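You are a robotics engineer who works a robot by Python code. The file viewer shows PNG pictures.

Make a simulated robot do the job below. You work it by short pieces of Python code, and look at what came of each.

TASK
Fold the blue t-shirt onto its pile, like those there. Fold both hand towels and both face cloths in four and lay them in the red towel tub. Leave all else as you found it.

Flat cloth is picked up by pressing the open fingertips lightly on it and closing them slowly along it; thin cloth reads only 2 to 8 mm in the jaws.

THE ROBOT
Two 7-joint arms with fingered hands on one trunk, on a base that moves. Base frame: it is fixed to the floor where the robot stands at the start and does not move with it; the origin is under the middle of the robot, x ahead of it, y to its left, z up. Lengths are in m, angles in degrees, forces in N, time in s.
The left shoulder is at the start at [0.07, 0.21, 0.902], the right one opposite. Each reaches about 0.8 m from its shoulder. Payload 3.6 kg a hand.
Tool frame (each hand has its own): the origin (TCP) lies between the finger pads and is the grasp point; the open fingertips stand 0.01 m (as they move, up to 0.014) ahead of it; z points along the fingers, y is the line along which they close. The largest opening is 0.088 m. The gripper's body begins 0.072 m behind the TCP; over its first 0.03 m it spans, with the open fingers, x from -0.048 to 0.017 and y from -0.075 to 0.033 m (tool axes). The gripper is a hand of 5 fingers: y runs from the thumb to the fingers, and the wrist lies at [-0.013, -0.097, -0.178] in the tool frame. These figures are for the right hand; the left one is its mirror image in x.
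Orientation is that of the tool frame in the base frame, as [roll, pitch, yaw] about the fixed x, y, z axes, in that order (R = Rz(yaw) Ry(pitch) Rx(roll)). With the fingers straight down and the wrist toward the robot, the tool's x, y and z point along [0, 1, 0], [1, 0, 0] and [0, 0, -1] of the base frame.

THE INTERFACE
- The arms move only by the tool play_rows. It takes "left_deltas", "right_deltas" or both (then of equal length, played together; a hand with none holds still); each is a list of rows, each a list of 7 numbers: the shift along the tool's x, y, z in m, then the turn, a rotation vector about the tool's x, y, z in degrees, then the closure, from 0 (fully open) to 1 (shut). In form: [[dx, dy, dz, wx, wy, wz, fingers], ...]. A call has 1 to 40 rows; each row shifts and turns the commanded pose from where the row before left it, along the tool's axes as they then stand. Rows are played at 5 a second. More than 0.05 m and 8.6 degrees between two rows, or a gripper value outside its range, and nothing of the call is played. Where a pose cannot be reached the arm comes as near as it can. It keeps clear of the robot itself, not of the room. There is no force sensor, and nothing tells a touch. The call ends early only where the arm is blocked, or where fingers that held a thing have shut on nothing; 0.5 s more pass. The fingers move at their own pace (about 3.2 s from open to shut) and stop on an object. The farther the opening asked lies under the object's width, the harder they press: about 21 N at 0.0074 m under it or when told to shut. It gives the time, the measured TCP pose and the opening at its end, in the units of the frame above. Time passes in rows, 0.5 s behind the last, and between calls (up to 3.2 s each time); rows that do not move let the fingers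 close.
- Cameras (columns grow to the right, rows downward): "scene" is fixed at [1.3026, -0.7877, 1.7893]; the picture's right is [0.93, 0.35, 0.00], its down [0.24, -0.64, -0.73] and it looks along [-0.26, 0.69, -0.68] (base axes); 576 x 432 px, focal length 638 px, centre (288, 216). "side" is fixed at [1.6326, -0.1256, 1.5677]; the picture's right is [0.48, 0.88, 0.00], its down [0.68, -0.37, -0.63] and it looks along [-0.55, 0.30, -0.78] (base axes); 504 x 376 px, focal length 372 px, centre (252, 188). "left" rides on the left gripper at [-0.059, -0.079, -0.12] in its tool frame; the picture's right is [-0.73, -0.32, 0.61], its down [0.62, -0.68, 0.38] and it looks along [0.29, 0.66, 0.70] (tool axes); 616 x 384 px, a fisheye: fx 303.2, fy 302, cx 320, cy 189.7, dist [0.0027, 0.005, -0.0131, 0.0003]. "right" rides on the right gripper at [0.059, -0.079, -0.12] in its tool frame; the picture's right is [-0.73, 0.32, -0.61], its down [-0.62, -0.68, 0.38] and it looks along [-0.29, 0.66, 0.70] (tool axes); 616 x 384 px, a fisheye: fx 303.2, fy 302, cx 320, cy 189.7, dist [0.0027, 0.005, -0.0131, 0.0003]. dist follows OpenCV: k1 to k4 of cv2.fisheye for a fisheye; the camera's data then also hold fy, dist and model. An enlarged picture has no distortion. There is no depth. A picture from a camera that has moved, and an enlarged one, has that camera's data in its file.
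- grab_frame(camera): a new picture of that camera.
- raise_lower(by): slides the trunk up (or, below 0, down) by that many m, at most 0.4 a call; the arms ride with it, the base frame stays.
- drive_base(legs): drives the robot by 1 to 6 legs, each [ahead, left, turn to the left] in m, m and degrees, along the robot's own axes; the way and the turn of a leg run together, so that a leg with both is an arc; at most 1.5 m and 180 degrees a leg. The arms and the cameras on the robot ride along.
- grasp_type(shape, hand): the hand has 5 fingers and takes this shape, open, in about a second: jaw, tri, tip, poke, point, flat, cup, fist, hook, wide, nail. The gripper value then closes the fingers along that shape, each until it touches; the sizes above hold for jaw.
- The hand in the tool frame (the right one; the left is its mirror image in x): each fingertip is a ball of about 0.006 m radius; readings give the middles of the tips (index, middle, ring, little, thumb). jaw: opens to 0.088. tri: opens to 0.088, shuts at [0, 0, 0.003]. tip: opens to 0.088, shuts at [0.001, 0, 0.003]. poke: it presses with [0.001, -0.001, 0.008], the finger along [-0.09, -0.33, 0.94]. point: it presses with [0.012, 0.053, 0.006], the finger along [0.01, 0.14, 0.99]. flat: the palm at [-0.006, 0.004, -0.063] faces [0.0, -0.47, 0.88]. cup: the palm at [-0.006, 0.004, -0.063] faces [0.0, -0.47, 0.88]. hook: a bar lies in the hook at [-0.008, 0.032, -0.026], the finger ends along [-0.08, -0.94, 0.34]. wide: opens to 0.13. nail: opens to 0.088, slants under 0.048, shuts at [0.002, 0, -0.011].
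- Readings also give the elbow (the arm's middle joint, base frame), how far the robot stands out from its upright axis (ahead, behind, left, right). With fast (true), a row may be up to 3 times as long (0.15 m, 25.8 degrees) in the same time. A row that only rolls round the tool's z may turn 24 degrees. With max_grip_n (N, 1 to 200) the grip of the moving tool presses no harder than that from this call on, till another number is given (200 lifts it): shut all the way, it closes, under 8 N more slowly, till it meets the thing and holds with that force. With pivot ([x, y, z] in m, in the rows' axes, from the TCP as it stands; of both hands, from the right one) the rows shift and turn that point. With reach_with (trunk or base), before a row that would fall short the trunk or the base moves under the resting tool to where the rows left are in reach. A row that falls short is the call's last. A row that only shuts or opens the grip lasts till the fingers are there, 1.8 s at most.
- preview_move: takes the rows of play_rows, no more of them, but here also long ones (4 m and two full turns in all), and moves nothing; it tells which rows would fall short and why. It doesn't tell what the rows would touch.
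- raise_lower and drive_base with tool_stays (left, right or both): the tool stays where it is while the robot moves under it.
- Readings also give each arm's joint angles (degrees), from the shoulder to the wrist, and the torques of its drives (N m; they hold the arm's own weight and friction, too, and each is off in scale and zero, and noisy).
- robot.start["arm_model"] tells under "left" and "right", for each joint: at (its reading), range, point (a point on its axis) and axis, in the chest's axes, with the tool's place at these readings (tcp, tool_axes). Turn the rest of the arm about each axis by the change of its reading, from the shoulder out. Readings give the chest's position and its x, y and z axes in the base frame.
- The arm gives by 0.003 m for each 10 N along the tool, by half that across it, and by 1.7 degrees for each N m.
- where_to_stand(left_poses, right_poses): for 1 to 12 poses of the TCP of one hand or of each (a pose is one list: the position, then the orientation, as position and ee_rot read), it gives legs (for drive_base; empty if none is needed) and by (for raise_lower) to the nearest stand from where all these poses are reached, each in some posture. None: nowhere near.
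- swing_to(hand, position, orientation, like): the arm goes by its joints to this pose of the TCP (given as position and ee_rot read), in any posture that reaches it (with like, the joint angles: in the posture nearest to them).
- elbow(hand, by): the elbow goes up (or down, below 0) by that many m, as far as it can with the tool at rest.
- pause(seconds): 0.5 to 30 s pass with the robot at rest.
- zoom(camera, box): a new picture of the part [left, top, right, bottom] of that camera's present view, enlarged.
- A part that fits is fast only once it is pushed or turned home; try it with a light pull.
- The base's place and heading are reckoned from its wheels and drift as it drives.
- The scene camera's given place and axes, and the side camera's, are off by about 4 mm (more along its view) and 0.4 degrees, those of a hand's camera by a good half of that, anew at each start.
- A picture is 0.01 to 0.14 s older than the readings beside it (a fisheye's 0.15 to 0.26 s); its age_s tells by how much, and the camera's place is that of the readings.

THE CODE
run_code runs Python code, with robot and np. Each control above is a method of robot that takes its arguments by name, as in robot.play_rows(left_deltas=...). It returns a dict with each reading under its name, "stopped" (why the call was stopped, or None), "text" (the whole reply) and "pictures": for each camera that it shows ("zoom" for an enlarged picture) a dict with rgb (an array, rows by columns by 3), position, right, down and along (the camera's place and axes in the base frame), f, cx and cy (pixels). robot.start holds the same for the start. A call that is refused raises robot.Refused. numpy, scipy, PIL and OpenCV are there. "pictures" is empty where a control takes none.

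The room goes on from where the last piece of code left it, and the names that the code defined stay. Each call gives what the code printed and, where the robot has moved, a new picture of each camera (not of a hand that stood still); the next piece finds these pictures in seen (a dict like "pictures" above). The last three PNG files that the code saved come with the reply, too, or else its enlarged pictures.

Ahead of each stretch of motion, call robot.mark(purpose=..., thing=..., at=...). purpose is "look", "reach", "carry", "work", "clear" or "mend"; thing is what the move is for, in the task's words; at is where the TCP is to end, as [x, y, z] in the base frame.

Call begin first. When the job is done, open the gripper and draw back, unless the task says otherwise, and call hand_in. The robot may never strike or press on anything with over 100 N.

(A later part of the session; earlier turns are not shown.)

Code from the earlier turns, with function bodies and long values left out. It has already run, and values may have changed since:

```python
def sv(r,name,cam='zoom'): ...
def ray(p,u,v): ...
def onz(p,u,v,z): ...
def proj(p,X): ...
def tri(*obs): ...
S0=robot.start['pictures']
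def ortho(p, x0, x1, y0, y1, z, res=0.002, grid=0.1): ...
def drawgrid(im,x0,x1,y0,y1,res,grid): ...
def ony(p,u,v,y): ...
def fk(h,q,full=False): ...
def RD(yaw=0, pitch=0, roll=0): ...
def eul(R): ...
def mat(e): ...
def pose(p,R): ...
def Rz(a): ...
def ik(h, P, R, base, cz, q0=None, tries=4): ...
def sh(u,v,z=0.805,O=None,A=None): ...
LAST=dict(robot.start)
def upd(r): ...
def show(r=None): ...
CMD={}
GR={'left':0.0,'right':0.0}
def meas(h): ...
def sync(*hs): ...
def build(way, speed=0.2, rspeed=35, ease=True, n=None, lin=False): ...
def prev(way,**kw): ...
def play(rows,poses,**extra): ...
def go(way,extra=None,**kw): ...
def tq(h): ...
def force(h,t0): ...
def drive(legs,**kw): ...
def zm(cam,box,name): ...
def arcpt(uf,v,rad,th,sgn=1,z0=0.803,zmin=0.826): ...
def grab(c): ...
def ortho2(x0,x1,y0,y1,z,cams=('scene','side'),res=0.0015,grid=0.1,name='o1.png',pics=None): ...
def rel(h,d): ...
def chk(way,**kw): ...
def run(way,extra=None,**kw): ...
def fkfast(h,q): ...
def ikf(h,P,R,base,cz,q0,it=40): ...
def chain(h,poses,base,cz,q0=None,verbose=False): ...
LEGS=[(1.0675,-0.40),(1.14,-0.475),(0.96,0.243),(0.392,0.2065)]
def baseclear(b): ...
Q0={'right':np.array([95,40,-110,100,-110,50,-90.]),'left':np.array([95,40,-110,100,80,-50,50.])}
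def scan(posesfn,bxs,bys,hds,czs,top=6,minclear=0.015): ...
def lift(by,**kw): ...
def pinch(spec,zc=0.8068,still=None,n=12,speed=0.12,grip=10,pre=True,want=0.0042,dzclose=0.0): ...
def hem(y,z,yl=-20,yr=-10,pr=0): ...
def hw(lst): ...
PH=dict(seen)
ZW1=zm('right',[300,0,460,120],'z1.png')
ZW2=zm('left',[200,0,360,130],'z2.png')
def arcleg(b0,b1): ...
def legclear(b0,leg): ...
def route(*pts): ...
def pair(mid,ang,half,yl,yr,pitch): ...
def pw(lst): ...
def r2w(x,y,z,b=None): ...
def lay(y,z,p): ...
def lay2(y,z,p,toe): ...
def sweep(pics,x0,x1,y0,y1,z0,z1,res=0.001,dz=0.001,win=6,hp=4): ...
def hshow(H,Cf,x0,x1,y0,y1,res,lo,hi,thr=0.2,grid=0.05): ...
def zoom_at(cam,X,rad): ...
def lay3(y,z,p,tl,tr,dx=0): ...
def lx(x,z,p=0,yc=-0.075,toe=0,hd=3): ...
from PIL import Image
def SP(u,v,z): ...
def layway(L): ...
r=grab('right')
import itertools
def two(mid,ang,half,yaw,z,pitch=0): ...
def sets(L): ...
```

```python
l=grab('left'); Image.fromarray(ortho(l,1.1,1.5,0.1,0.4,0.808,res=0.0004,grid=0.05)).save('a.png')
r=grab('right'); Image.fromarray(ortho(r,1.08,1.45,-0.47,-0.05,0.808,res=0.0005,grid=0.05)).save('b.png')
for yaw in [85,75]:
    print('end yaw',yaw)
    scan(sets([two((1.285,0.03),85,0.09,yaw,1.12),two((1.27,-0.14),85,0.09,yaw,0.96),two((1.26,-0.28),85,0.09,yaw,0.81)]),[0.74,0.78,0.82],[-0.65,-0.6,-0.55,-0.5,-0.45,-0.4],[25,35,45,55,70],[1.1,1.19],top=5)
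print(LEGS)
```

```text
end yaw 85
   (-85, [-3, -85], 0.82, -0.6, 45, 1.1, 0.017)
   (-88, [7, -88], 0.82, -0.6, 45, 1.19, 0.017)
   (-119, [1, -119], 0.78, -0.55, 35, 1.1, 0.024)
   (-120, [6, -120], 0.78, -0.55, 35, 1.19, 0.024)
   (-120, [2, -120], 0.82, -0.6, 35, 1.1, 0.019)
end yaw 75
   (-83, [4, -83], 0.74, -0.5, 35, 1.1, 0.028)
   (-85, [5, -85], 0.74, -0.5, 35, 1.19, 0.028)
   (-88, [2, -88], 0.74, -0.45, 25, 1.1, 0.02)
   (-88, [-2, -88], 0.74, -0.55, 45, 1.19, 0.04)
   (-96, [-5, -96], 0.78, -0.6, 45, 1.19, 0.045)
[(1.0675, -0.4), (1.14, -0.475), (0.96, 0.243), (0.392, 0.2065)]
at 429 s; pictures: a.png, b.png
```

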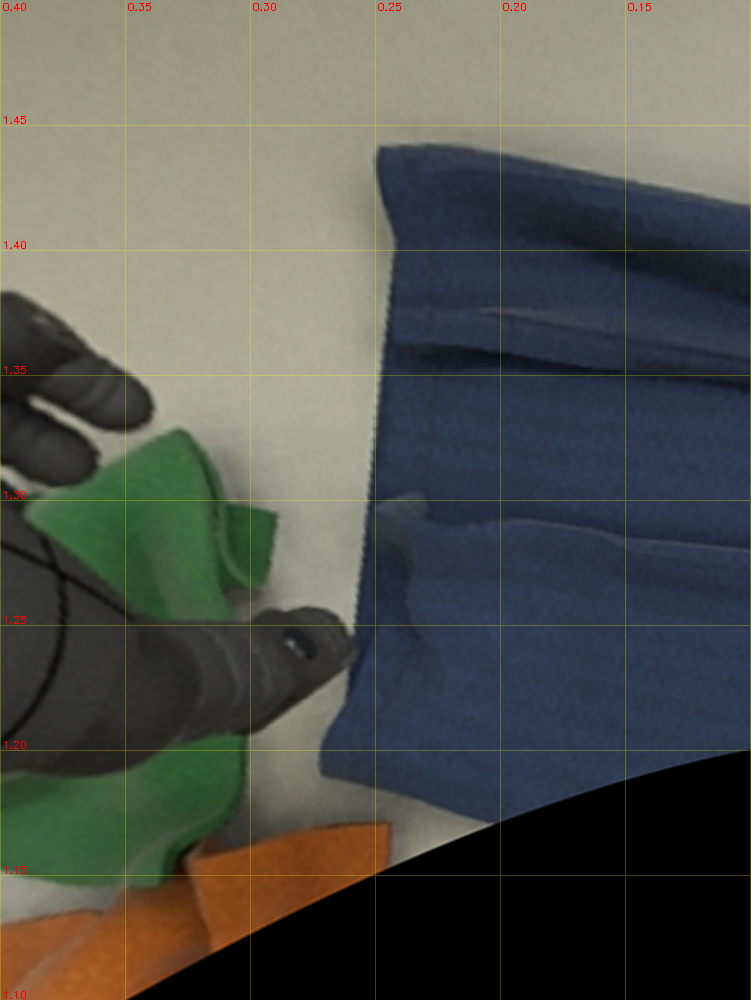

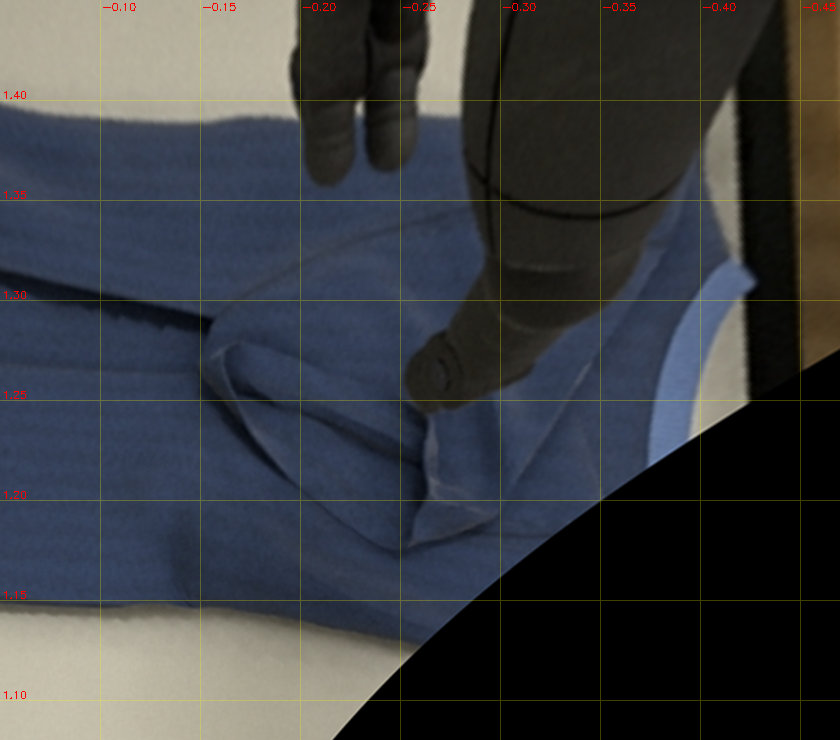

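```python
import time
t0=time.time()
for mid,ang in [((1.255,-0.30),85),((1.2,-0.28),80)]:
  for yaw in [80,65,50]:
    print('end',mid,ang,'yaw',yaw)
    scan(sets([two(mid,ang,0.095,yaw,0.81)]),[0.72,0.76,0.8,0.84],[-0.85,-0.78,-0.7,-0.62,-0.54,-0.46],[15,30,45,60,75],[1.1,1.2],top=3)
print(time.time()-t0)
```

```text
end (1.255, -0.3) 85 yaw 80
   (14, [15, 14], 0.84, -0.78, 60, 1.1, 0.099)
   (12, [12, 24], 0.84, -0.7, 60, 1.1, 0.047)
   (11, [11, 21], 0.84, -0.62, 45, 1.1, 0.017)
end (1.255, -0.3) 85 yaw 65
   (24, [24, 25], 0.84, -0.85, 60, 1.1, 0.103)
   (21, [21, 39], 0.84, -0.78, 60, 1.2, 0.099)
   (20, [20, 38], 0.84, -0.78, 60, 1.1, 0.099)
end (1.255, -0.3) 85 yaw 50
   (29, [29, 34], 0.84, -0.78, 60, 1.2, 0.099)
   (28, [31, 28], 0.84, -0.85, 60, 1.1, 0.103)
   (26, [26, 34], 0.8, -0.78, 60, 1.1, 0.136)
end (1.2, -0.28) 80 yaw 80
   (17, [17, 30], 0.84, -0.78, 60, 1.2, 0.099)
   (16, [16, 29], 0.84, -0.78, 60, 1.1, 0.099)
   (16, [16, 17], 0.8, -0.78, 60, 1.1, 0.136)
end (1.2, -0.28) 80 yaw 65
   (25, [26, 25], 0.8, -0.85, 60, 1.1, 0.143)
   (25, [25, 35], 0.84, -0.85, 60, 1.1, 0.103)
   (24, [24, 39], 0.8, -0.78, 60, 1.2, 0.136)
end (1.2, -0.28) 80 yaw 50
   (32, [32, 34], 0.8, -0.78, 60, 1.2, 0.136)
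   (31, [31, 31], 0.84, -0.78, 60, 1.2, 0.099)
   (30, [33, 30], 0.84, -0.85, 60, 1.1, 0.103)
14.83857250213623
at 429 s; pictures: none, as the robot has not moved
```

```python
def keys(o): return list(o.keys()) if isinstance(o,dict) else type(o)
print(keys(PH),keys(ZW1),keys(ZW2))
ims=[]
for p in [PH,ZW1,ZW2]:
    if isinstance(p,dict) and 'rgb' in p: print(p['position']); ims.append(p['rgb'])
    elif isinstance(p,dict):
        for k,v in p.items(): print(k,v['position']); ims.append(v['rgb'])
ims.append(S0['right']['rgb'])
H=max(i.shape[0] for i in ims)
Image.fromarray(np.hstack([np.pad(i,((0,H-i.shape[0]),(0,0),(0,0))) for i in ims[:3]])).save('a.png')
Image.fromarray(S0['right']['rgb']).resize((1232,768)).save('b.png')
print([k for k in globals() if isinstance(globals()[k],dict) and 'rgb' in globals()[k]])
```

```text
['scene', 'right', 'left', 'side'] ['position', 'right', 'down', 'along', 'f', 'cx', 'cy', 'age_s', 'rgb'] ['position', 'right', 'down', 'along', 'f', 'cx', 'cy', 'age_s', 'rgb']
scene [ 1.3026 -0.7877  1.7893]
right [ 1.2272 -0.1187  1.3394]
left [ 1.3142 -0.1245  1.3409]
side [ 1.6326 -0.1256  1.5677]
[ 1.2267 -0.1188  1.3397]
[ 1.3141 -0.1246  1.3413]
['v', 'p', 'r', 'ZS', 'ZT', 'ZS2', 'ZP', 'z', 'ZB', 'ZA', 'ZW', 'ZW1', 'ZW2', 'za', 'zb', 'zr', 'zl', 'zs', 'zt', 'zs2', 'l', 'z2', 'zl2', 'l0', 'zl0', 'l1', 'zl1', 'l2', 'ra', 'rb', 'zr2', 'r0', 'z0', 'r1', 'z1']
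at 429 s; pictures: a.png, b.png
```

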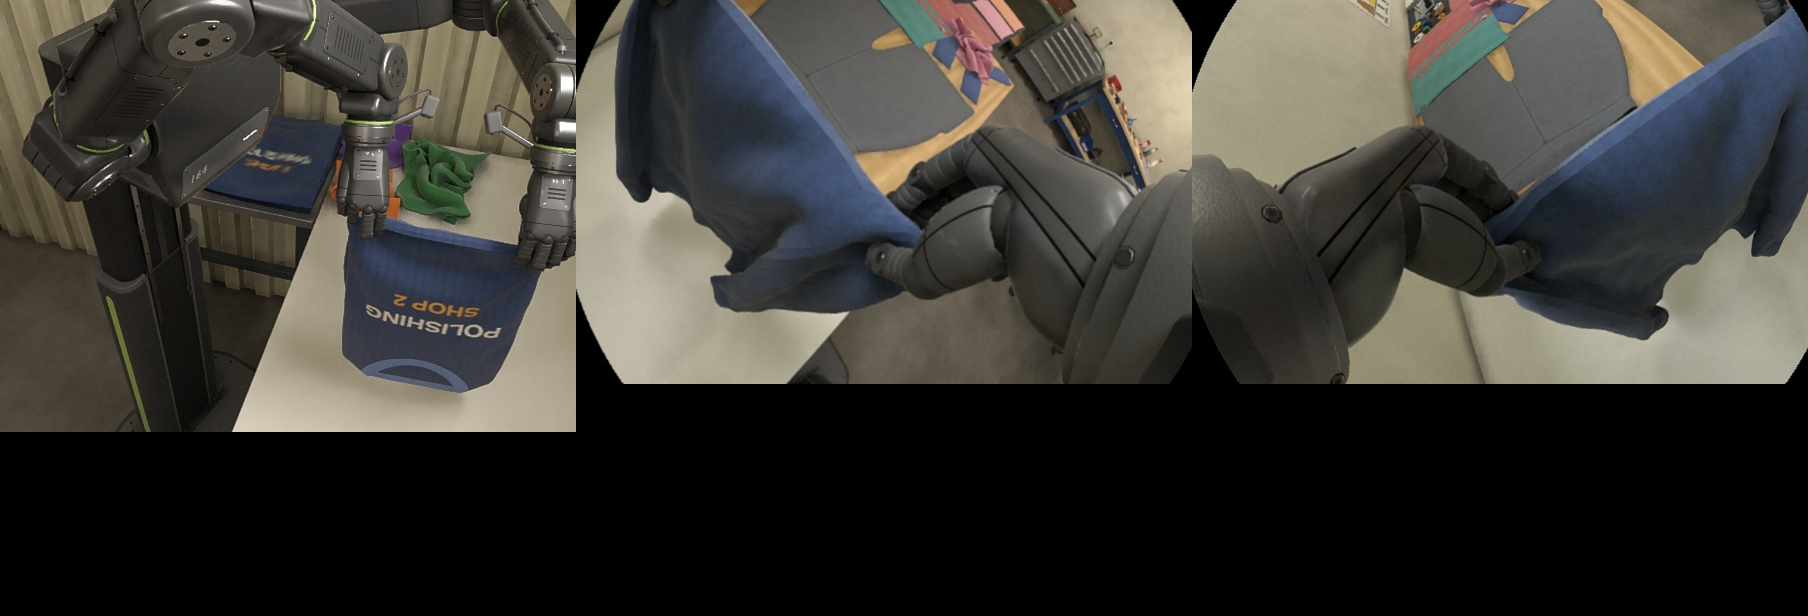

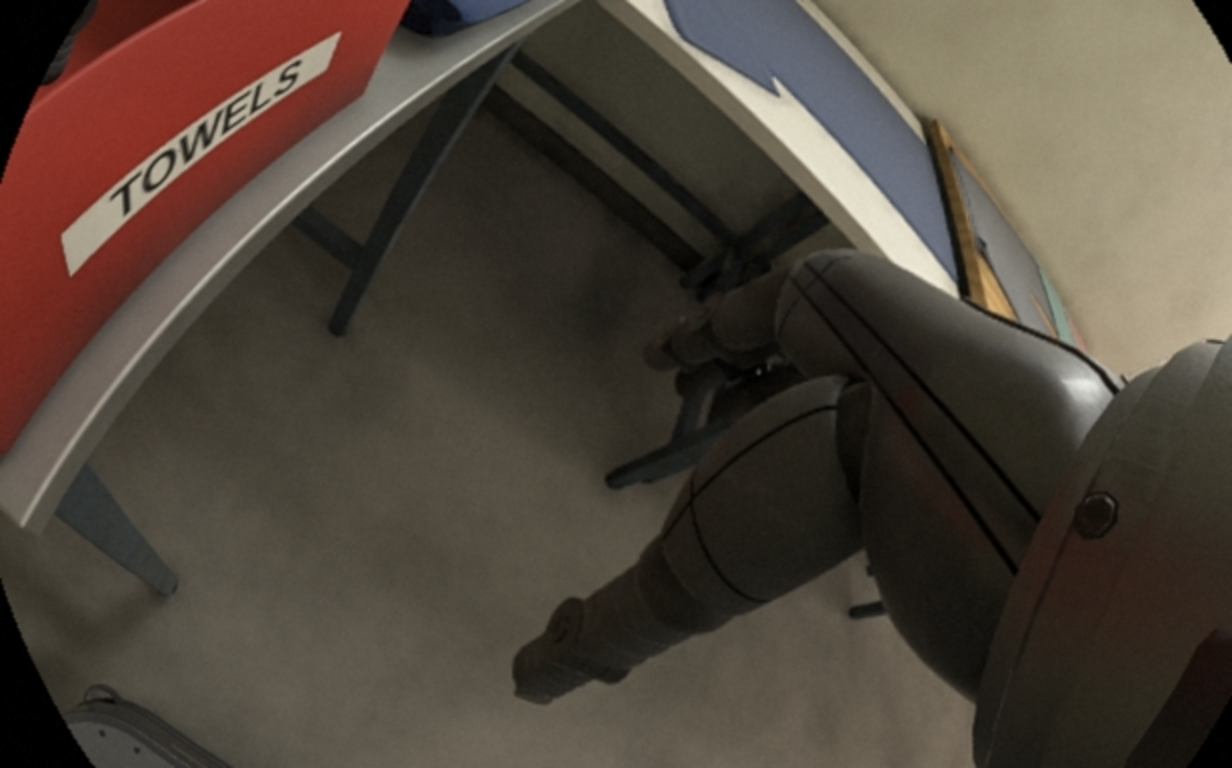

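```python
for mid in [(1.262,-0.30),(1.27,-0.24)]:
  for yaw in [75,62]:
    print('end',mid,'yaw',yaw)
    scan(sets([two(mid,85,0.095,yaw,0.81),two((mid[0]+0.012,mid[1]+0.15),85,0.095,yaw,0.97)]),[0.74,0.775],[-0.76,-0.7,-0.64,-0.58,-0.52,-0.46],[25,35,45,55,65],[1.1,1.19],top=4)
print('apex')
for yaw in [72,60]:
  scan(sets([two((1.285,0.03),85,0.09,yaw,1.12),two((1.275,-0.1),85,0.09,yaw,1.0)]),[0.74,0.775],[-0.5,-0.42,-0.34,-0.26,-0.18],[25,35,45,55],[1.1,1.19],top=6)
```

```text
end (1.262, -0.3) yaw 75
   (-2, [2, -2], 0.775, -0.58, 55, 1.19, 0.017)
   (-6, [2, -6], 0.775, -0.58, 55, 1.1, 0.017)
   (-8, [-8, -6], 0.775, -0.64, 65, 1.1, 0.04)
   (-11, [-11, -4], 0.775, -0.64, 65, 1.19, 0.04)
end (1.262, -0.3) yaw 62
   (12, [12, 12], 0.775, -0.64, 55, 1.19, 0.052)
   (10, [12, 10], 0.775, -0.58, 45, 1.1, 0.036)
   (10, [10, 13], 0.775, -0.58, 45, 1.19, 0.036)
   (9, [13, 9], 0.775, -0.64, 55, 1.1, 0.052)
end (1.27, -0.24) yaw 75
   (-41, [7, -41], 0.775, -0.58, 55, 1.1, 0.017)
   (-43, [7, -43], 0.775, -0.58, 55, 1.19, 0.017)
   (-59, [12, -59], 0.775, -0.64, 55, 1.1, 0.052)
   (-62, [9, -62], 0.775, -0.58, 35, 1.19, 0.045)
end (1.27, -0.24) yaw 62
   (9, [12, 9], 0.775, -0.58, 55, 1.19, 0.017)
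   (7, [12, 7], 0.775, -0.58, 55, 1.1, 0.017)
   (-11, [-11, 2], 0.775, -0.64, 65, 1.1, 0.04)
   (-12, [13, -12], 0.775, -0.58, 45, 1.19, 0.036)
apex
   (-10, [-6, -10], 0.775, -0.26, 45, 1.1, 0.018)
   (-13, [-13, 0], 0.775, -0.26, 45, 1.19, 0.018)
   (-26, [-14, -26], 0.775, -0.18, 35, 1.1, 0.06)
   (-27, [-22, -27], 0.775, -0.18, 35, 1.19, 0.06)
   (-27, [-27, -22], 0.74, -0.26, 45, 1.19, 0.043)
   (-30, [-23, -30], 0.74, -0.26, 45, 1.1, 0.043)
   (4, [6, 4], 0.74, -0.26, 35, 1.19, 0.016)
   (4, [4, 7], 0.775, -0.18, 25, 1.19, 0.035)
   (3, [3, 11], 0.775, -0.26, 45, 1.1, 0.018)
   (2, [7, 2], 0.775, -0.18, 25, 1.1, 0.035)
   (0, [0, 18], 0.775, -0.26, 45, 1.19, 0.018)
   (0, [0, 7], 0.775, -0.18, 35, 1.1, 0.06)
at 429 s; pictures: none, as the robot has not moved
```

```python
def prof(h,poses,base,cz):
    q=np.array(Q0[h],float); out=[]
    for P,R in poses:
        err,q,mg,el=ikf(h,P,R,base,cz,q); out.append(round(mg))
    return out
path=[((1.31,0.24),0.81),((1.315,0.32),0.875),((1.30,0.15),0.95),((1.287,0.02),1.07),((1.275,-0.1),1.0),((1.267,-0.2),0.91),((1.26,-0.29),0.82)]
for b in [(0.86,-0.12,45),(0.82,-0.12,25),(0.8,-0.14,10),(0.78,-0.2,20),(0.75,-0.28,20),(0.75,-0.35,10),(0.75,-0.45,20)]:
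  for cz in [1.15,1.3]:
    for yl,yr in [(70,65),(55,55)]:
        S={'left':[two(m,85,0.093,yl,z)['left'] for m,z in path],'right':[two(m,85,0.093,yr,z)['right'] for m,z in path]}
        print(b,round(baseclear(np.array(b)),3),cz,yl,yr,'L',prof('left',S['left'],np.array(b),cz),'R',prof('right',S['right'],np.array(b),cz))
```

```text
(0.86, -0.12, 45) 0.032 1.15 70 65 L [12, 15, 14, 5, -54, -136, -212] R [37, 21, 33, 16, 4, -58, -137]
(0.86, -0.12, 45) 0.032 1.15 55 55 L [15, 19, 18, 11, -39, -126, -205] R [37, 36, 28, 13, 5, 7, 20]
(0.86, -0.12, 45) 0.032 1.3 70 65 L [12, 16, 8, -8, -79, -130, -144] R [28, -4, 32, 19, 14, 21, -26]
(0.86, -0.12, 45) 0.032 1.3 55 55 L [17, 21, 11, 2, -63, -113, -129] R [30, 9, 25, 16, 11, 12, -62]
(0.82, -0.12, 25) 0.028 1.15 70 65 L [8, 10, 11, 9, -12, -84, -149] R [-58, -62, 11, 7, 0, -45, -120]
(0.82, -0.12, 25) 0.028 1.15 55 55 L [10, 14, 13, 13, 0, -69, -136] R [1, -34, 29, 23, 17, 2, -56]
(0.82, -0.12, 25) 0.028 1.3 70 65 L [11, 14, 7, 9, -26, -89, -135] R [-85, -54, -154, -390, -589, -680, -722]
(0.82, -0.12, 25) 0.028 1.3 55 55 L [15, 19, 8, 13, -14, -74, -112] R [-59, -47, 33, 34, 27, 20, 23]
(0.8, -0.14, 10) 0.022 1.15 70 65 L [4, 4, 4, 8, 8, -24, -88] R [-103, -112, -64, -16, -20, -51, -105]
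(0.8, -0.14, 10) 0.022 1.15 55 55 L [7, 9, 5, 10, 12, -14, -74] R [-75, -113, -9, 9, 9, 1, -51]
(0.8, -0.14, 10) 0.022 1.3 70 65 L [11, 14, 3, 8, 4, -32, -90] R [-120, -130, -83, -10, -20, -73, -162]
(0.8, -0.14, 10) 0.022 1.3 55 55 L [15, 20, 3, 10, 7, -21, -70] R [-73, -98, -24, 16, 18, 14, 6]
(0.78, -0.2, 20) 0.002 1.15 70 65 L [11, 13, 8, 9, 9, -20, -83] R [-89, -104, -62, -140, -475, -610, -634]
(0.78, -0.2, 20) 0.002 1.15 55 55 L [16, 19, 10, 12, 13, -9, -67] R [-77, -112, -38, 11, 16, 11, -4]
(0.78, -0.2, 20) 0.002 1.3 70 65 L [19, 22, 8, 10, 6, -28, -81] R [-112, -138, -82, -143, -482, -655, -706]
(0.78, -0.2, 20) 0.002 1.3 55 55 L [25, 29, 10, 12, 9, -14, -58] R [-76, -100, -54, 19, 25, 23, 16]
(0.75, -0.28, 20) -0.021 1.15 70 65 L [18, 20, 8, 7, 11, 4, -34] R [-137, -166, -87, -70, -15, -21, -54]
(0.75, -0.28, 20) -0.021 1.15 55 55 L [24, 27, 12, 11, 14, 8, -18] R [-123, -159, -66, -20, 11, 13, 8]
(0.75, -0.28, 20) -0.021 1.3 70 65 L [26, 20, 12, 9, 9, 2, -35] R [-127, -151, -100, -65, -20, -39, -112]
(0.75, -0.28, 20) -0.021 1.3 55 55 L [31, 25, 16, 11, 10, 4, -13] R [-120, -159, -75, -9, 15, 19, 11]
(0.75, -0.35, 10) 0.006 1.15 70 65 L [22, 25, 4, 0, 6, 9, 6] R [-216, -257, -161, -100, -67, -37, -51]
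(0.75, -0.35, 10) 0.006 1.15 55 55 L [31, 32, 9, 2, 8, 10, 7] R [-215, -258, -152, -83, -85, -137, -275]
(0.75, -0.35, 10) 0.006 1.3 70 65 L [22, 5, 13, 3, 5, 4, 1] R [-207, -231, -170, -106, -99, -78, -132]
(0.75, -0.35, 10) 0.006 1.3 55 55 L [26, 10, 20, 5, 6, 5, 2] R [-223, -258, -152, -73, -37, -8, -48]
(0.75, -0.45, 20) 0.017 1.15 70 65 L [-8, -28, -407, -238, -170, -112, -79] R [-214, -255, -157, -94, -76, -16, -7]
(0.75, -0.45, 20) 0.017 1.15 55 55 L [4, -24, 22, 9, 10, 11, 9] R [-214, -256, -152, -79, -16, -121, -201]
(0.75, -0.45, 20) 0.017 1.3 70 65 L [-41, -44, -561, -206, -135, -90, -80] R [-216, -225, -170, -95, -90, -62, -83]
(0.75, -0.45, 20) 0.017 1.3 55 55 L [-35, -59, 34, 14, 10, 8, 5] R [-231, -270, -165, -82, -27, -119, -205]
at 429 s; pictures: none, as the robot has not moved
```

```python
def bpath(pts,n=3):
    out=[]
    for a,b in zip(pts[:-1],pts[1:]):
        for k in range(n): out.append(np.array(a)+(np.array(b)-np.array(a))*k/n)
    return out+[np.array(pts[-1])]
def best(h,P,bs,cz,yaws,pits=(0,15),rolls=(-20,-10,0,10),top=3):
    res=[]
    for y,p,r_ in itertools.product(yaws,pits,rolls):
        q=np.array(Q0[h],float); m=[]
        for b in bs:
            e,q,mg,el=ikf(h,np.array(P),RD(y,p,r_),b,cz,q); m.append(round(mg))
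        res.append((min(m),(y,p,r_),m))
    res.sort(reverse=True)
    for x in res[:top]: print('   ',h,x)
A=(0.86,-0.12,43); A2=(0.77,-0.17,35); B=(0.705,-0.29,33); B2=(0.695,-0.46,38); Cc=(0.775,-0.60,48)
p1=bpath([A,A2,B],2); p2=bpath([B,B2,Cc],2)
print([round(baseclear(b),3) for b in bpath([A,A2,B,B2,Cc],3)])
for cz in [1.17]:
    T=two((1.287,0.03),85,0.093,0,1.07)
    for h in T: best(h,T[h][0],p1,cz,[45,55,65,75])
    T=two((1.273,-0.13),85,0.093,0,0.975)
    for h in T: best(h,T[h][0],p2,cz,[45,55,65,75])
```

```text
[np.float64(0.027), np.float64(0.053), np.float64(0.071), np.float64(0.071), np.float64(0.049), np.float64(0.029), np.float64(0.021), np.float64(0.008), np.float64(0.013), np.float64(0.034), np.float64(0.032), np.float64(0.037), np.float64(0.041)]
    left (21, (45, 0, -10), [21, 22, 22, 22, 23])
    left (18, (55, 0, -20), [18, 21, 21, 22, 23])
    left (17, (55, 0, -10), [17, 19, 19, 19, 19])
    right (10, (55, 15, 0), [10, 25, 34, 28, 14])
    right (10, (45, 15, 10), [10, 24, 38, 40, 26])
    right (10, (45, 0, 0), [14, 21, 26, 27, 10])
    left (20, (45, 0, -20), [20, 24, 29, 33, 37])
    left (18, (45, 0, -10), [18, 21, 24, 27, 31])
    left (17, (55, 0, -20), [17, 20, 24, 28, 32])
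    right (36, (45, 15, 10), [36, 41, 39, 42, 38])
    right (35, (45, 15, 0), [35, 35, 39, 36, 35])
    right (32, (55, 15, -10), [32, 33, 38, 35, 35])
at 429 s; pictures: none, as the robot has not moved
```

```python
robot.mark(purpose='reach',thing='blue t-shirt, hem',at=[1.411,0.236,0.81])
upd(robot.grasp_type(shape='jaw',hand='right')); GR['right']=0; sync()
drive(route([0.855,-0.125,43]),tool_stays='left')
lift(-0.11,tool_stays='left')
print(meas('right')[0],meas('left')[0])
run({'right':[((1.36,0.17,0.89),RD(62),0.3),((1.411,0.236,0.865),RD(68),0.42)],'left':[((1.235,0.23,0.91),RD(62),None),((1.222,0.246,0.865),RD(72),0.47)]},speed=0.15)
l=grab('left'); r=grab('right')
Image.fromarray(np.hstack([ortho(l,1.12,1.48,0.13,0.37,0.808,res=0.0004,grid=0.05),ortho(r,1.12,1.48,0.13,0.37,0.808,res=0.0004,grid=0.05)])).save('a.png')
```

```text
leg [ 0.053 -0.065 40.2  ] clear 0.023
drive -> [0.8534, -0.1226, 43.6] t 436.3 stopped None w 0.0429 0.0854
trunk -> [0.8555, -0.1209, 1.1723] t 438.7 stopped None w 0.0429 0.0854
[1.2614 0.0752 0.8601] [1.2666 0.2019 0.9605]
t 442.0 err mm {'right': [0.4, -0.2, -0.4], 'left': [-0.1, 0.7, -1.2]} w 0.0452 0.0534
at 442 s; pictures: scene, right, left, side, a.png
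```

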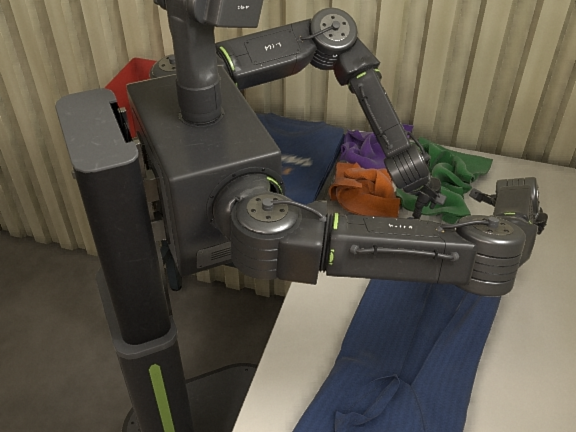

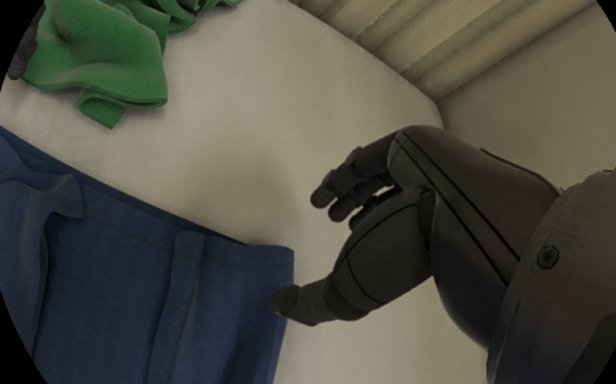

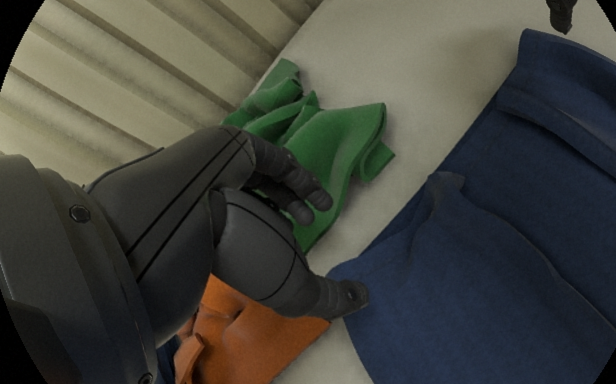

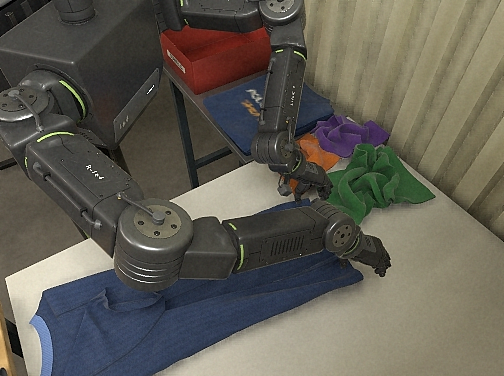

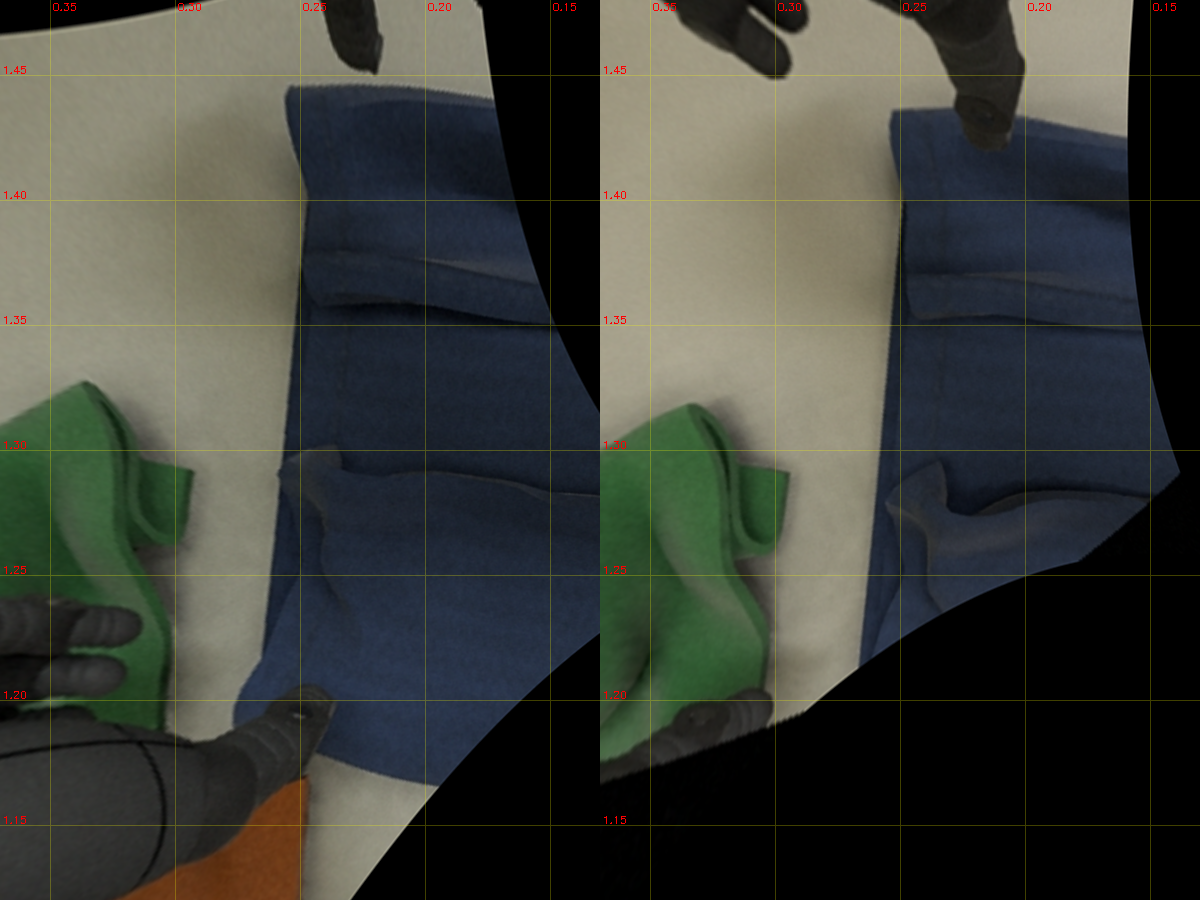

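```python
pinch({'left':((1.222,0.251),RD(72,-4)),'right':((1.408,0.240),RD(68,-4))},zc=0.8075,still={'right':-1,'left':-1},grip=13,pre=False)
zm('right',[200,150,380,330],'a.png'); zm('left',[250,150,430,330],'b.png')
```

```text
t 443.5 err mm {'left': [0.4, 0.9, -1.1], 'right': [-0.2, 0.2, -0.5]} w 0.0452 0.0534
t 444.6 err mm {'left': [0.7, 1.2, 3.9], 'right': [0.0, 0.5, 3.8]} w 0.0452 0.0495
press {'left': array([-0.5,  1.3, 10.4]), 'right': array([-0. , -3.7, 14.2])}
t 447.6 err mm {'left': [0.4, 3.3, 3.2], 'right': [-0.4, 1.6, 3.3]} w 0.0105 0.0094
closed {'left': array([0. , 2.9, 8.9]), 'right': array([-0.6, -0.8, 10.9])}
left [1.2164, 0.236, 0.8107] [[-0.005, 0.0121, 0.003], [0.0094, 0.0114, 0.0023], [0.0235, 0.0072, 0.0001], [0.0362, 0.0082, -0.0103], [-0.0023, -0.0041, 0.0006]]
right [1.3996, 0.2217, 0.8108] [[0.0051, 0.0107, 0.0036], [-0.0097, 0.0127, 0.0037], [-0.023, 0.0074, -0.0002], [-0.0355, 0.0078, -0.01], [0.0004, -0.0029, -0.0006]]
at 448 s; pictures: scene, right, left, side, a.png, b.png
```

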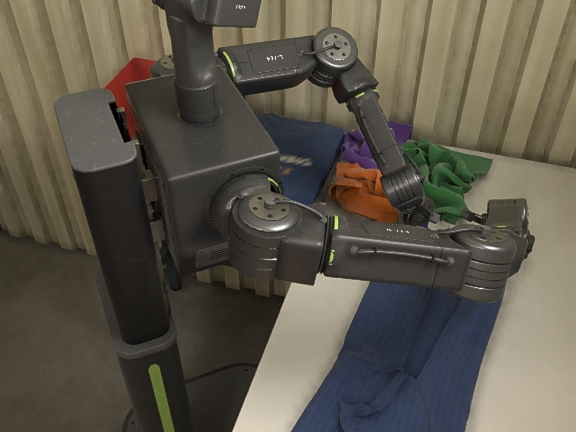

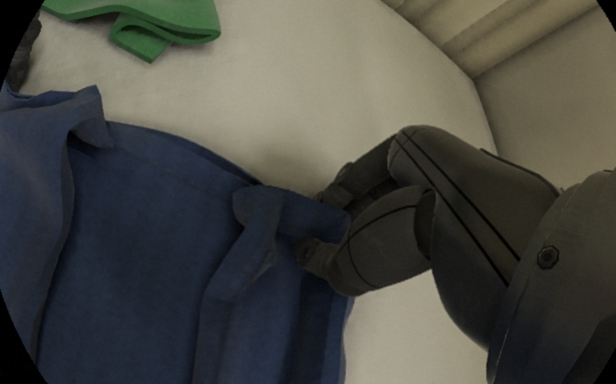

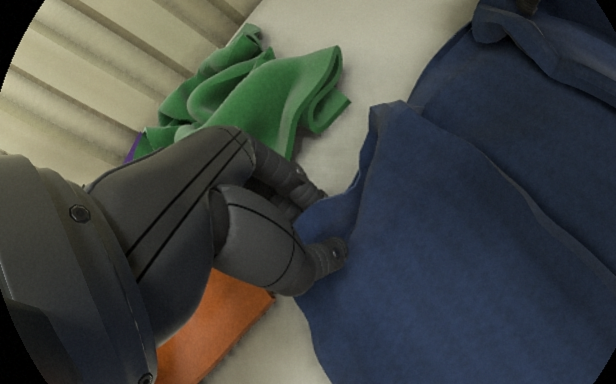

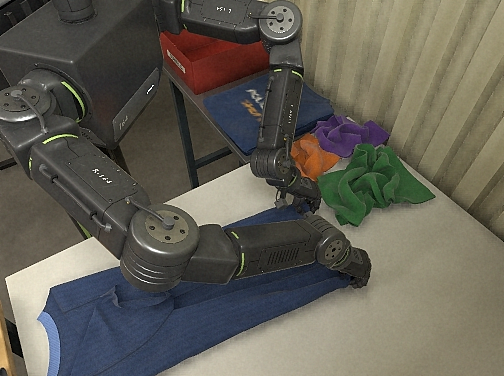

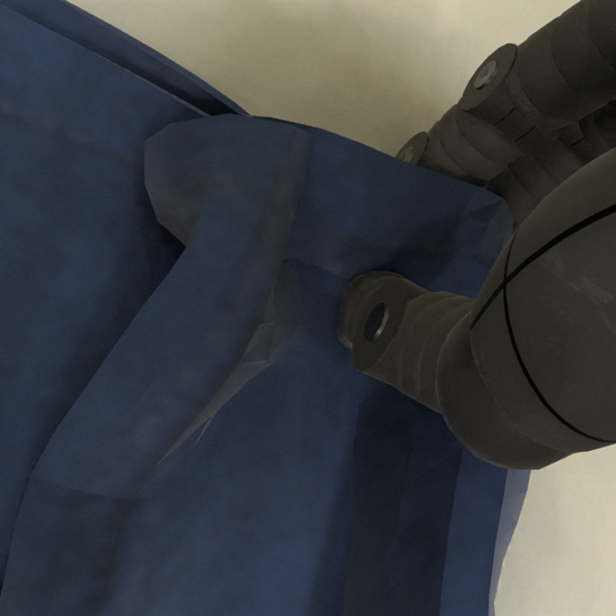

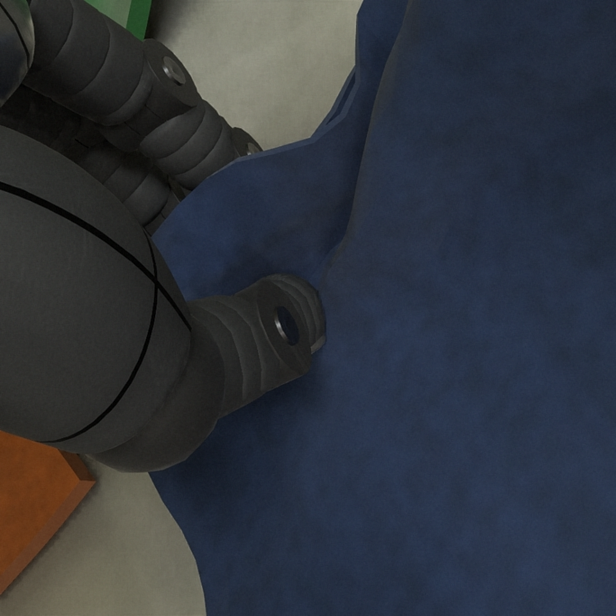

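```python
def hw(L,half=0.093):
    w={'left':[],'right':[]}
    for mid,ang,z,RL,RR in L:
        T=two(mid,ang,half,0,z); w['left'].append((T['left'][0],RL,None)); w['right'].append((T['right'][0],RR,None))
    return w
robot.mark(purpose='work',thing='blue t-shirt, half fold',at=[1.38,0.02,1.07])
run(hw([((1.309,0.236),85.5,0.845,None,None),((1.312,0.27),85.5,0.868,None,None),((1.314,0.31),85.5,0.872,RD(70,0),RD(66,0))]),speed=0.1)
ortho2(1.0,1.6,-0.5,0.4,0.803,name='c.png',res=0.0012,grid=0.05)
```

```text
t 450.0 err mm {'left': [-0.4, 1.4, -0.3], 'right': [-0.0, -0.1, 0.1]} w 0.0097 0.009
at 450 s; pictures: scene, right, left, side, c.png
```

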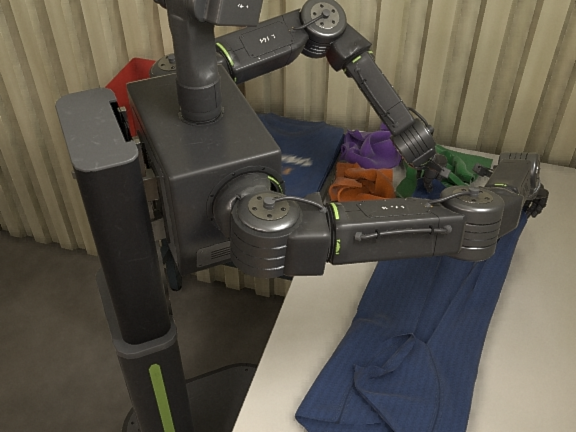

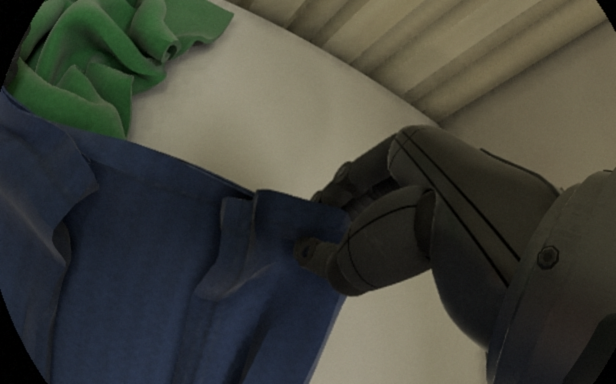

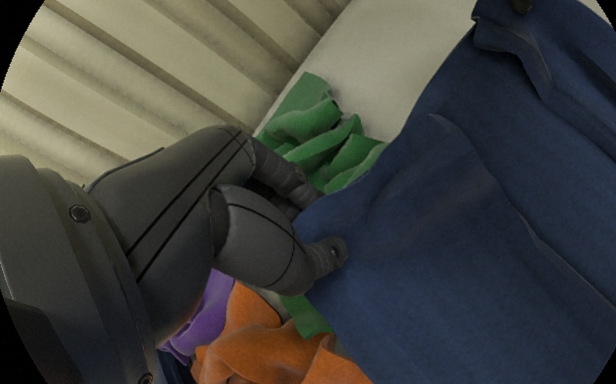

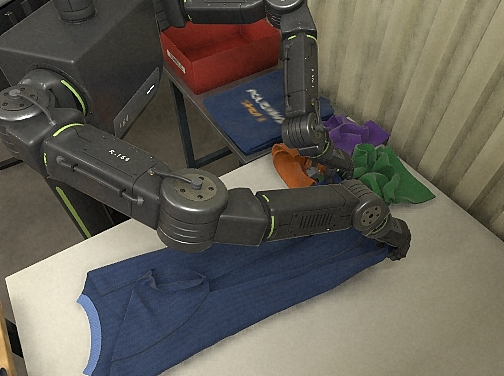

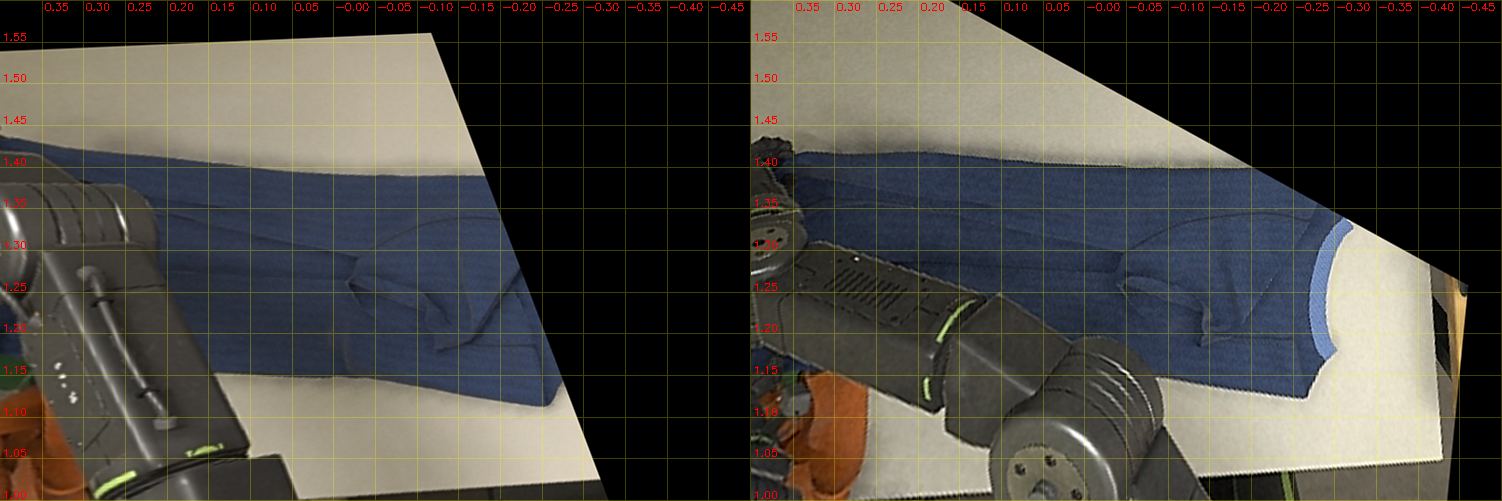

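```python
run(hw([((1.305,0.21),85.5,0.94,RD(66,0),RD(63,3)),((1.295,0.1),85,1.02,RD(60,0,-5),RD(58,8)),((1.288,0.035),84.5,1.06,RD(55,0,-10),RD(55,12,-3))]),speed=0.13)
drive(route([0.77,-0.17,35],[0.69,-0.30,33]),tool_stays='both')
print(meas('right')[0],meas('left')[0])
```

```text
t 453.8 err mm {'left': [-0.0, 1.3, -0.8], 'right': [-0.5, -0.9, -0.8]} w 0.0097 0.009
leg [-0.095  0.016 -8.6  ] clear 0.036
leg [-0.139 -0.063 -2.   ] clear 0.029
drive -> [0.6909, -0.2972, 32.6] t 459.9 stopped None w 0.0097 0.009
[1.3827 0.0263 1.0588] [1.1982 0.0458 1.0586]
at 460 s; pictures: scene, right, left, side
```

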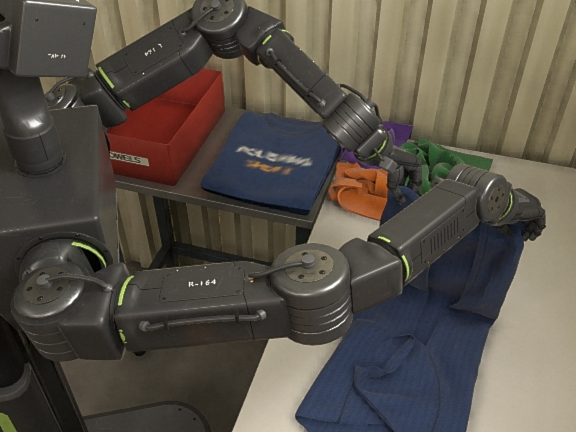

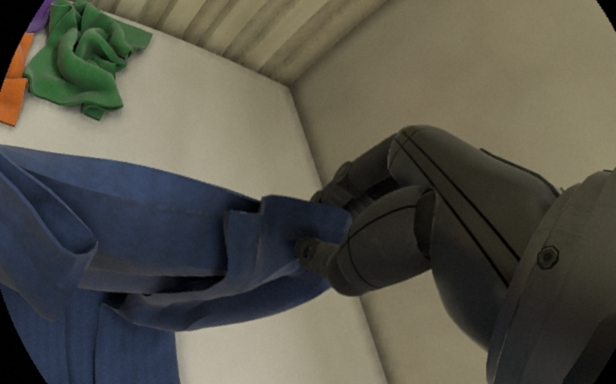

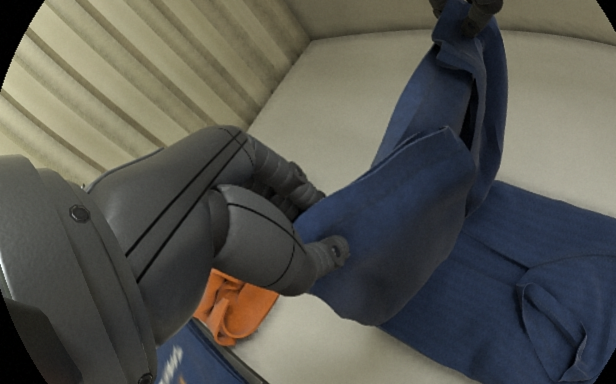

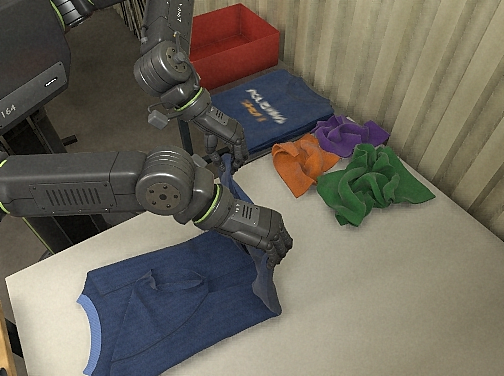

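```python
zm('scene',[370,170,560,340],'a.png'); zm('side',[180,140,320,330],'b.png'); zm('left',[330,0,560,260],'c.png')
```

```text
at 461 s; pictures: a.png, b.png, c.png
```

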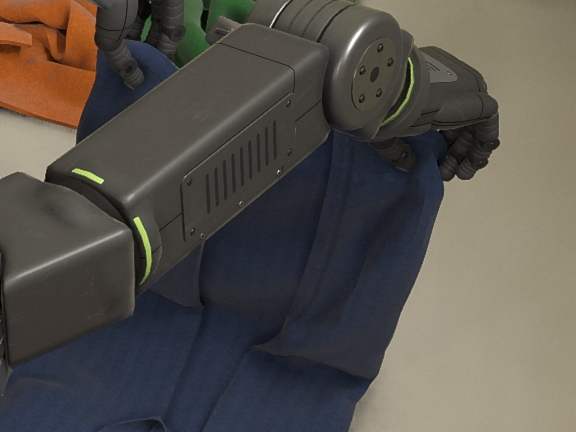

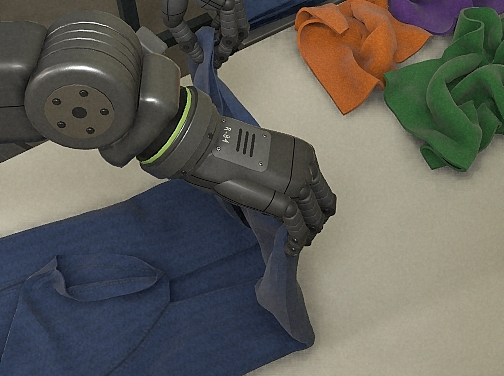

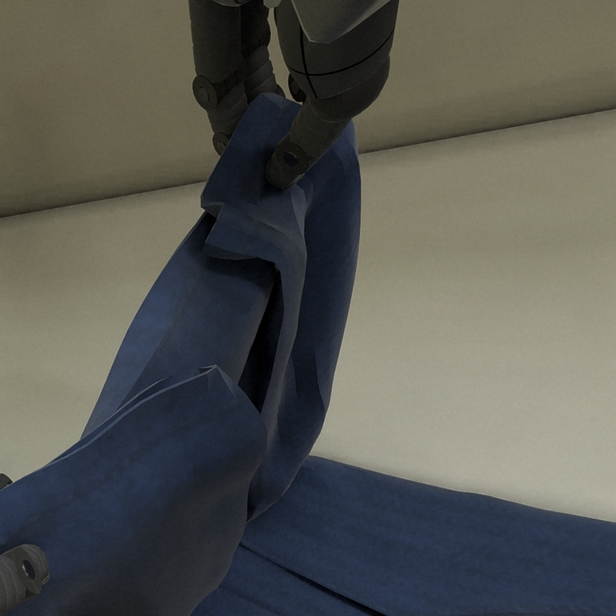

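```python
run(hw([((1.272,-0.125),84,0.975,RD(55,0,-10),RD(55,10,-5))]),speed=0.12)
for yl,yr in [(68,65),(62,60)]:
    S={'left':[(two((1.257,-0.268),84,0.095,0,0.812)['left'][0],RD(yl,3))],'right':[(two((1.257,-0.268),84,0.095,0,0.812)['right'][0],RD(yr,3))]}
    print(yl,yr); scan(S,[0.76,0.78,0.8],[-0.66,-0.63,-0.6,-0.57],[42,48,54,60],[1.17],top=5,minclear=0.03)
```

```text
t 464.0 err mm {'left': [-0.2, -1.3, 0.3], 'right': [-0.9, -1.2, 0.8]} w 0.0097 0.009
68 65
   (13, [13, 38], 0.78, -0.66, 54, 1.17, 0.065)
   (13, [13, 36], 0.8, -0.66, 54, 1.17, 0.052)
   (13, [13, 32], 0.78, -0.66, 48, 1.17, 0.08)
   (13, [13, 32], 0.76, -0.66, 54, 1.17, 0.079)
   (13, [13, 24], 0.76, -0.66, 48, 1.17, 0.094)
62 60
   (15, [15, 39], 0.76, -0.66, 54, 1.17, 0.079)
   (15, [15, 36], 0.78, -0.66, 54, 1.17, 0.065)
   (15, [15, 35], 0.76, -0.66, 48, 1.17, 0.094)
   (14, [14, 38], 0.78, -0.66, 48, 1.17, 0.08)
   (14, [14, 36], 0.8, -0.66, 48, 1.17, 0.067)
at 464 s; pictures: scene, right, left, side
```

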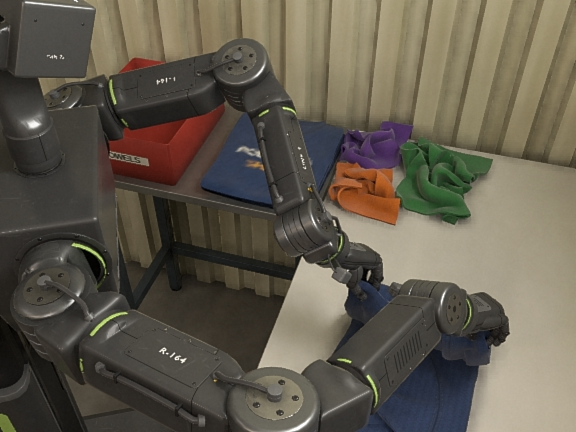

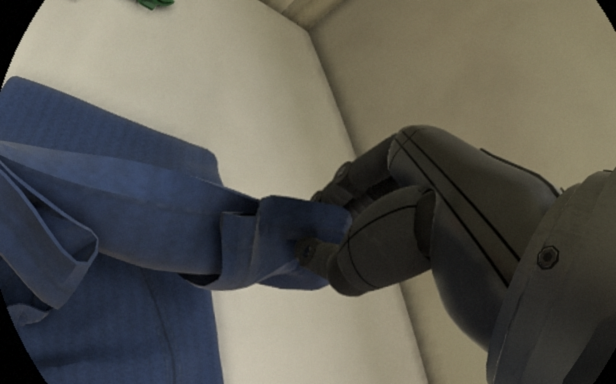

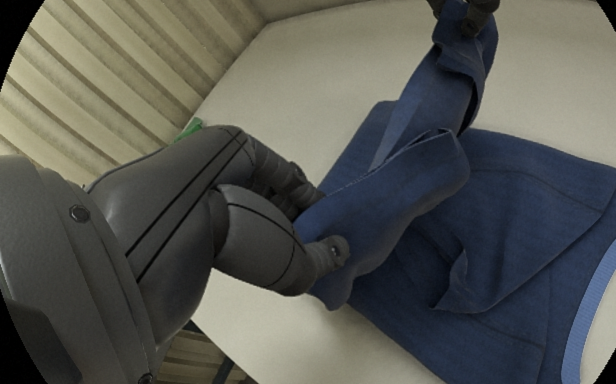

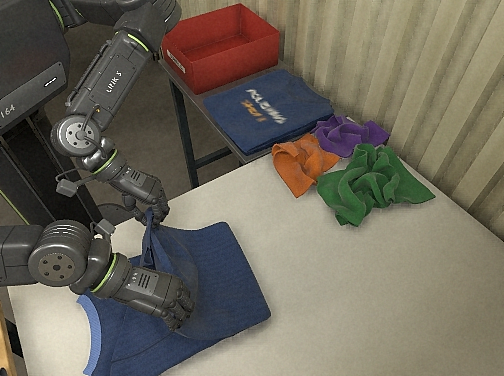

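```python
for Cc in [(0.775,-0.62,52),(0.78,-0.65,54)]:
    bs=bpath([LAST['robot x, y, heading'],(0.68,-0.47,40),Cc],3)
    print([round(float(baseclear(b)),3) for b in bs])
    for h in ['left','right']:
        q=np.array(LAST[h+'_joint angles']); m=[]
        for b in bs:
            e,q,mg,el=ikf(h,*CMD[h],b,1.172,q); m.append(round(mg))
        P=two((1.257,-0.268),84,0.095,0,0.812)[h][0]
        print(Cc,h,m,'end',[(y,round(ikf(h,P,RD(y,3),bs[-1],1.172,q)[2])) for y in [62,68,74,80,84]])
```

```text
[0.031, 0.022, 0.028, 0.047, 0.041, 0.045, 0.045]
(0.775, -0.62, 52) left [15, 17, 19, 21, 24, 26, 28] end [(62, 12), (68, 10), (74, 9), (80, 7), (84, 6)]
(0.775, -0.62, 52) right [23, 26, 25, 21, 30, 37, 37] end [(62, 35), (68, 33), (74, 20), (80, -3), (84, -38)]
[0.031, 0.022, 0.028, 0.047, 0.045, 0.055, 0.057]
(0.78, -0.65, 54) left [15, 17, 19, 21, 24, 27, 30] end [(62, 14), (68, 12), (74, 10), (80, 8), (84, 7)]
(0.78, -0.65, 54) right [23, 26, 25, 21, 30, 35, 29] end [(62, 36), (68, 34), (74, 21), (80, 0), (84, -34)]
at 464 s; pictures: none, as the robot has not moved
```

```python
drive(route([0.675,-0.47,39],[0.78,-0.65,54]),tool_stays='both')
run(hw([((1.264,-0.2),84,0.905,RD(64,0,-4),RD(62,4,-2)),((1.258,-0.25),83.5,0.85,RD(71,0,0),RD(67,0,0))]),speed=0.1)
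l=grab('left'); r=grab('right')
ortho2(1.0,1.5,-0.45,0.15,0.806,name='c.png',res=0.0008,grid=0.05)
```

```text
leg [-0.114 -0.131  6.4  ] clear 0.025
leg [-0.058 -0.201 15.   ] clear 0.053
drive -> [0.7756, -0.6486, 53.7] t 472.3 stopped None w 0.0097 0.009
t 475.4 err mm {'left': [0.4, -0.3, -0.1], 'right': [-0.1, -0.4, -1.0]} w 0.0097 0.009
at 475 s; pictures: scene, right, left, side, c.png
```

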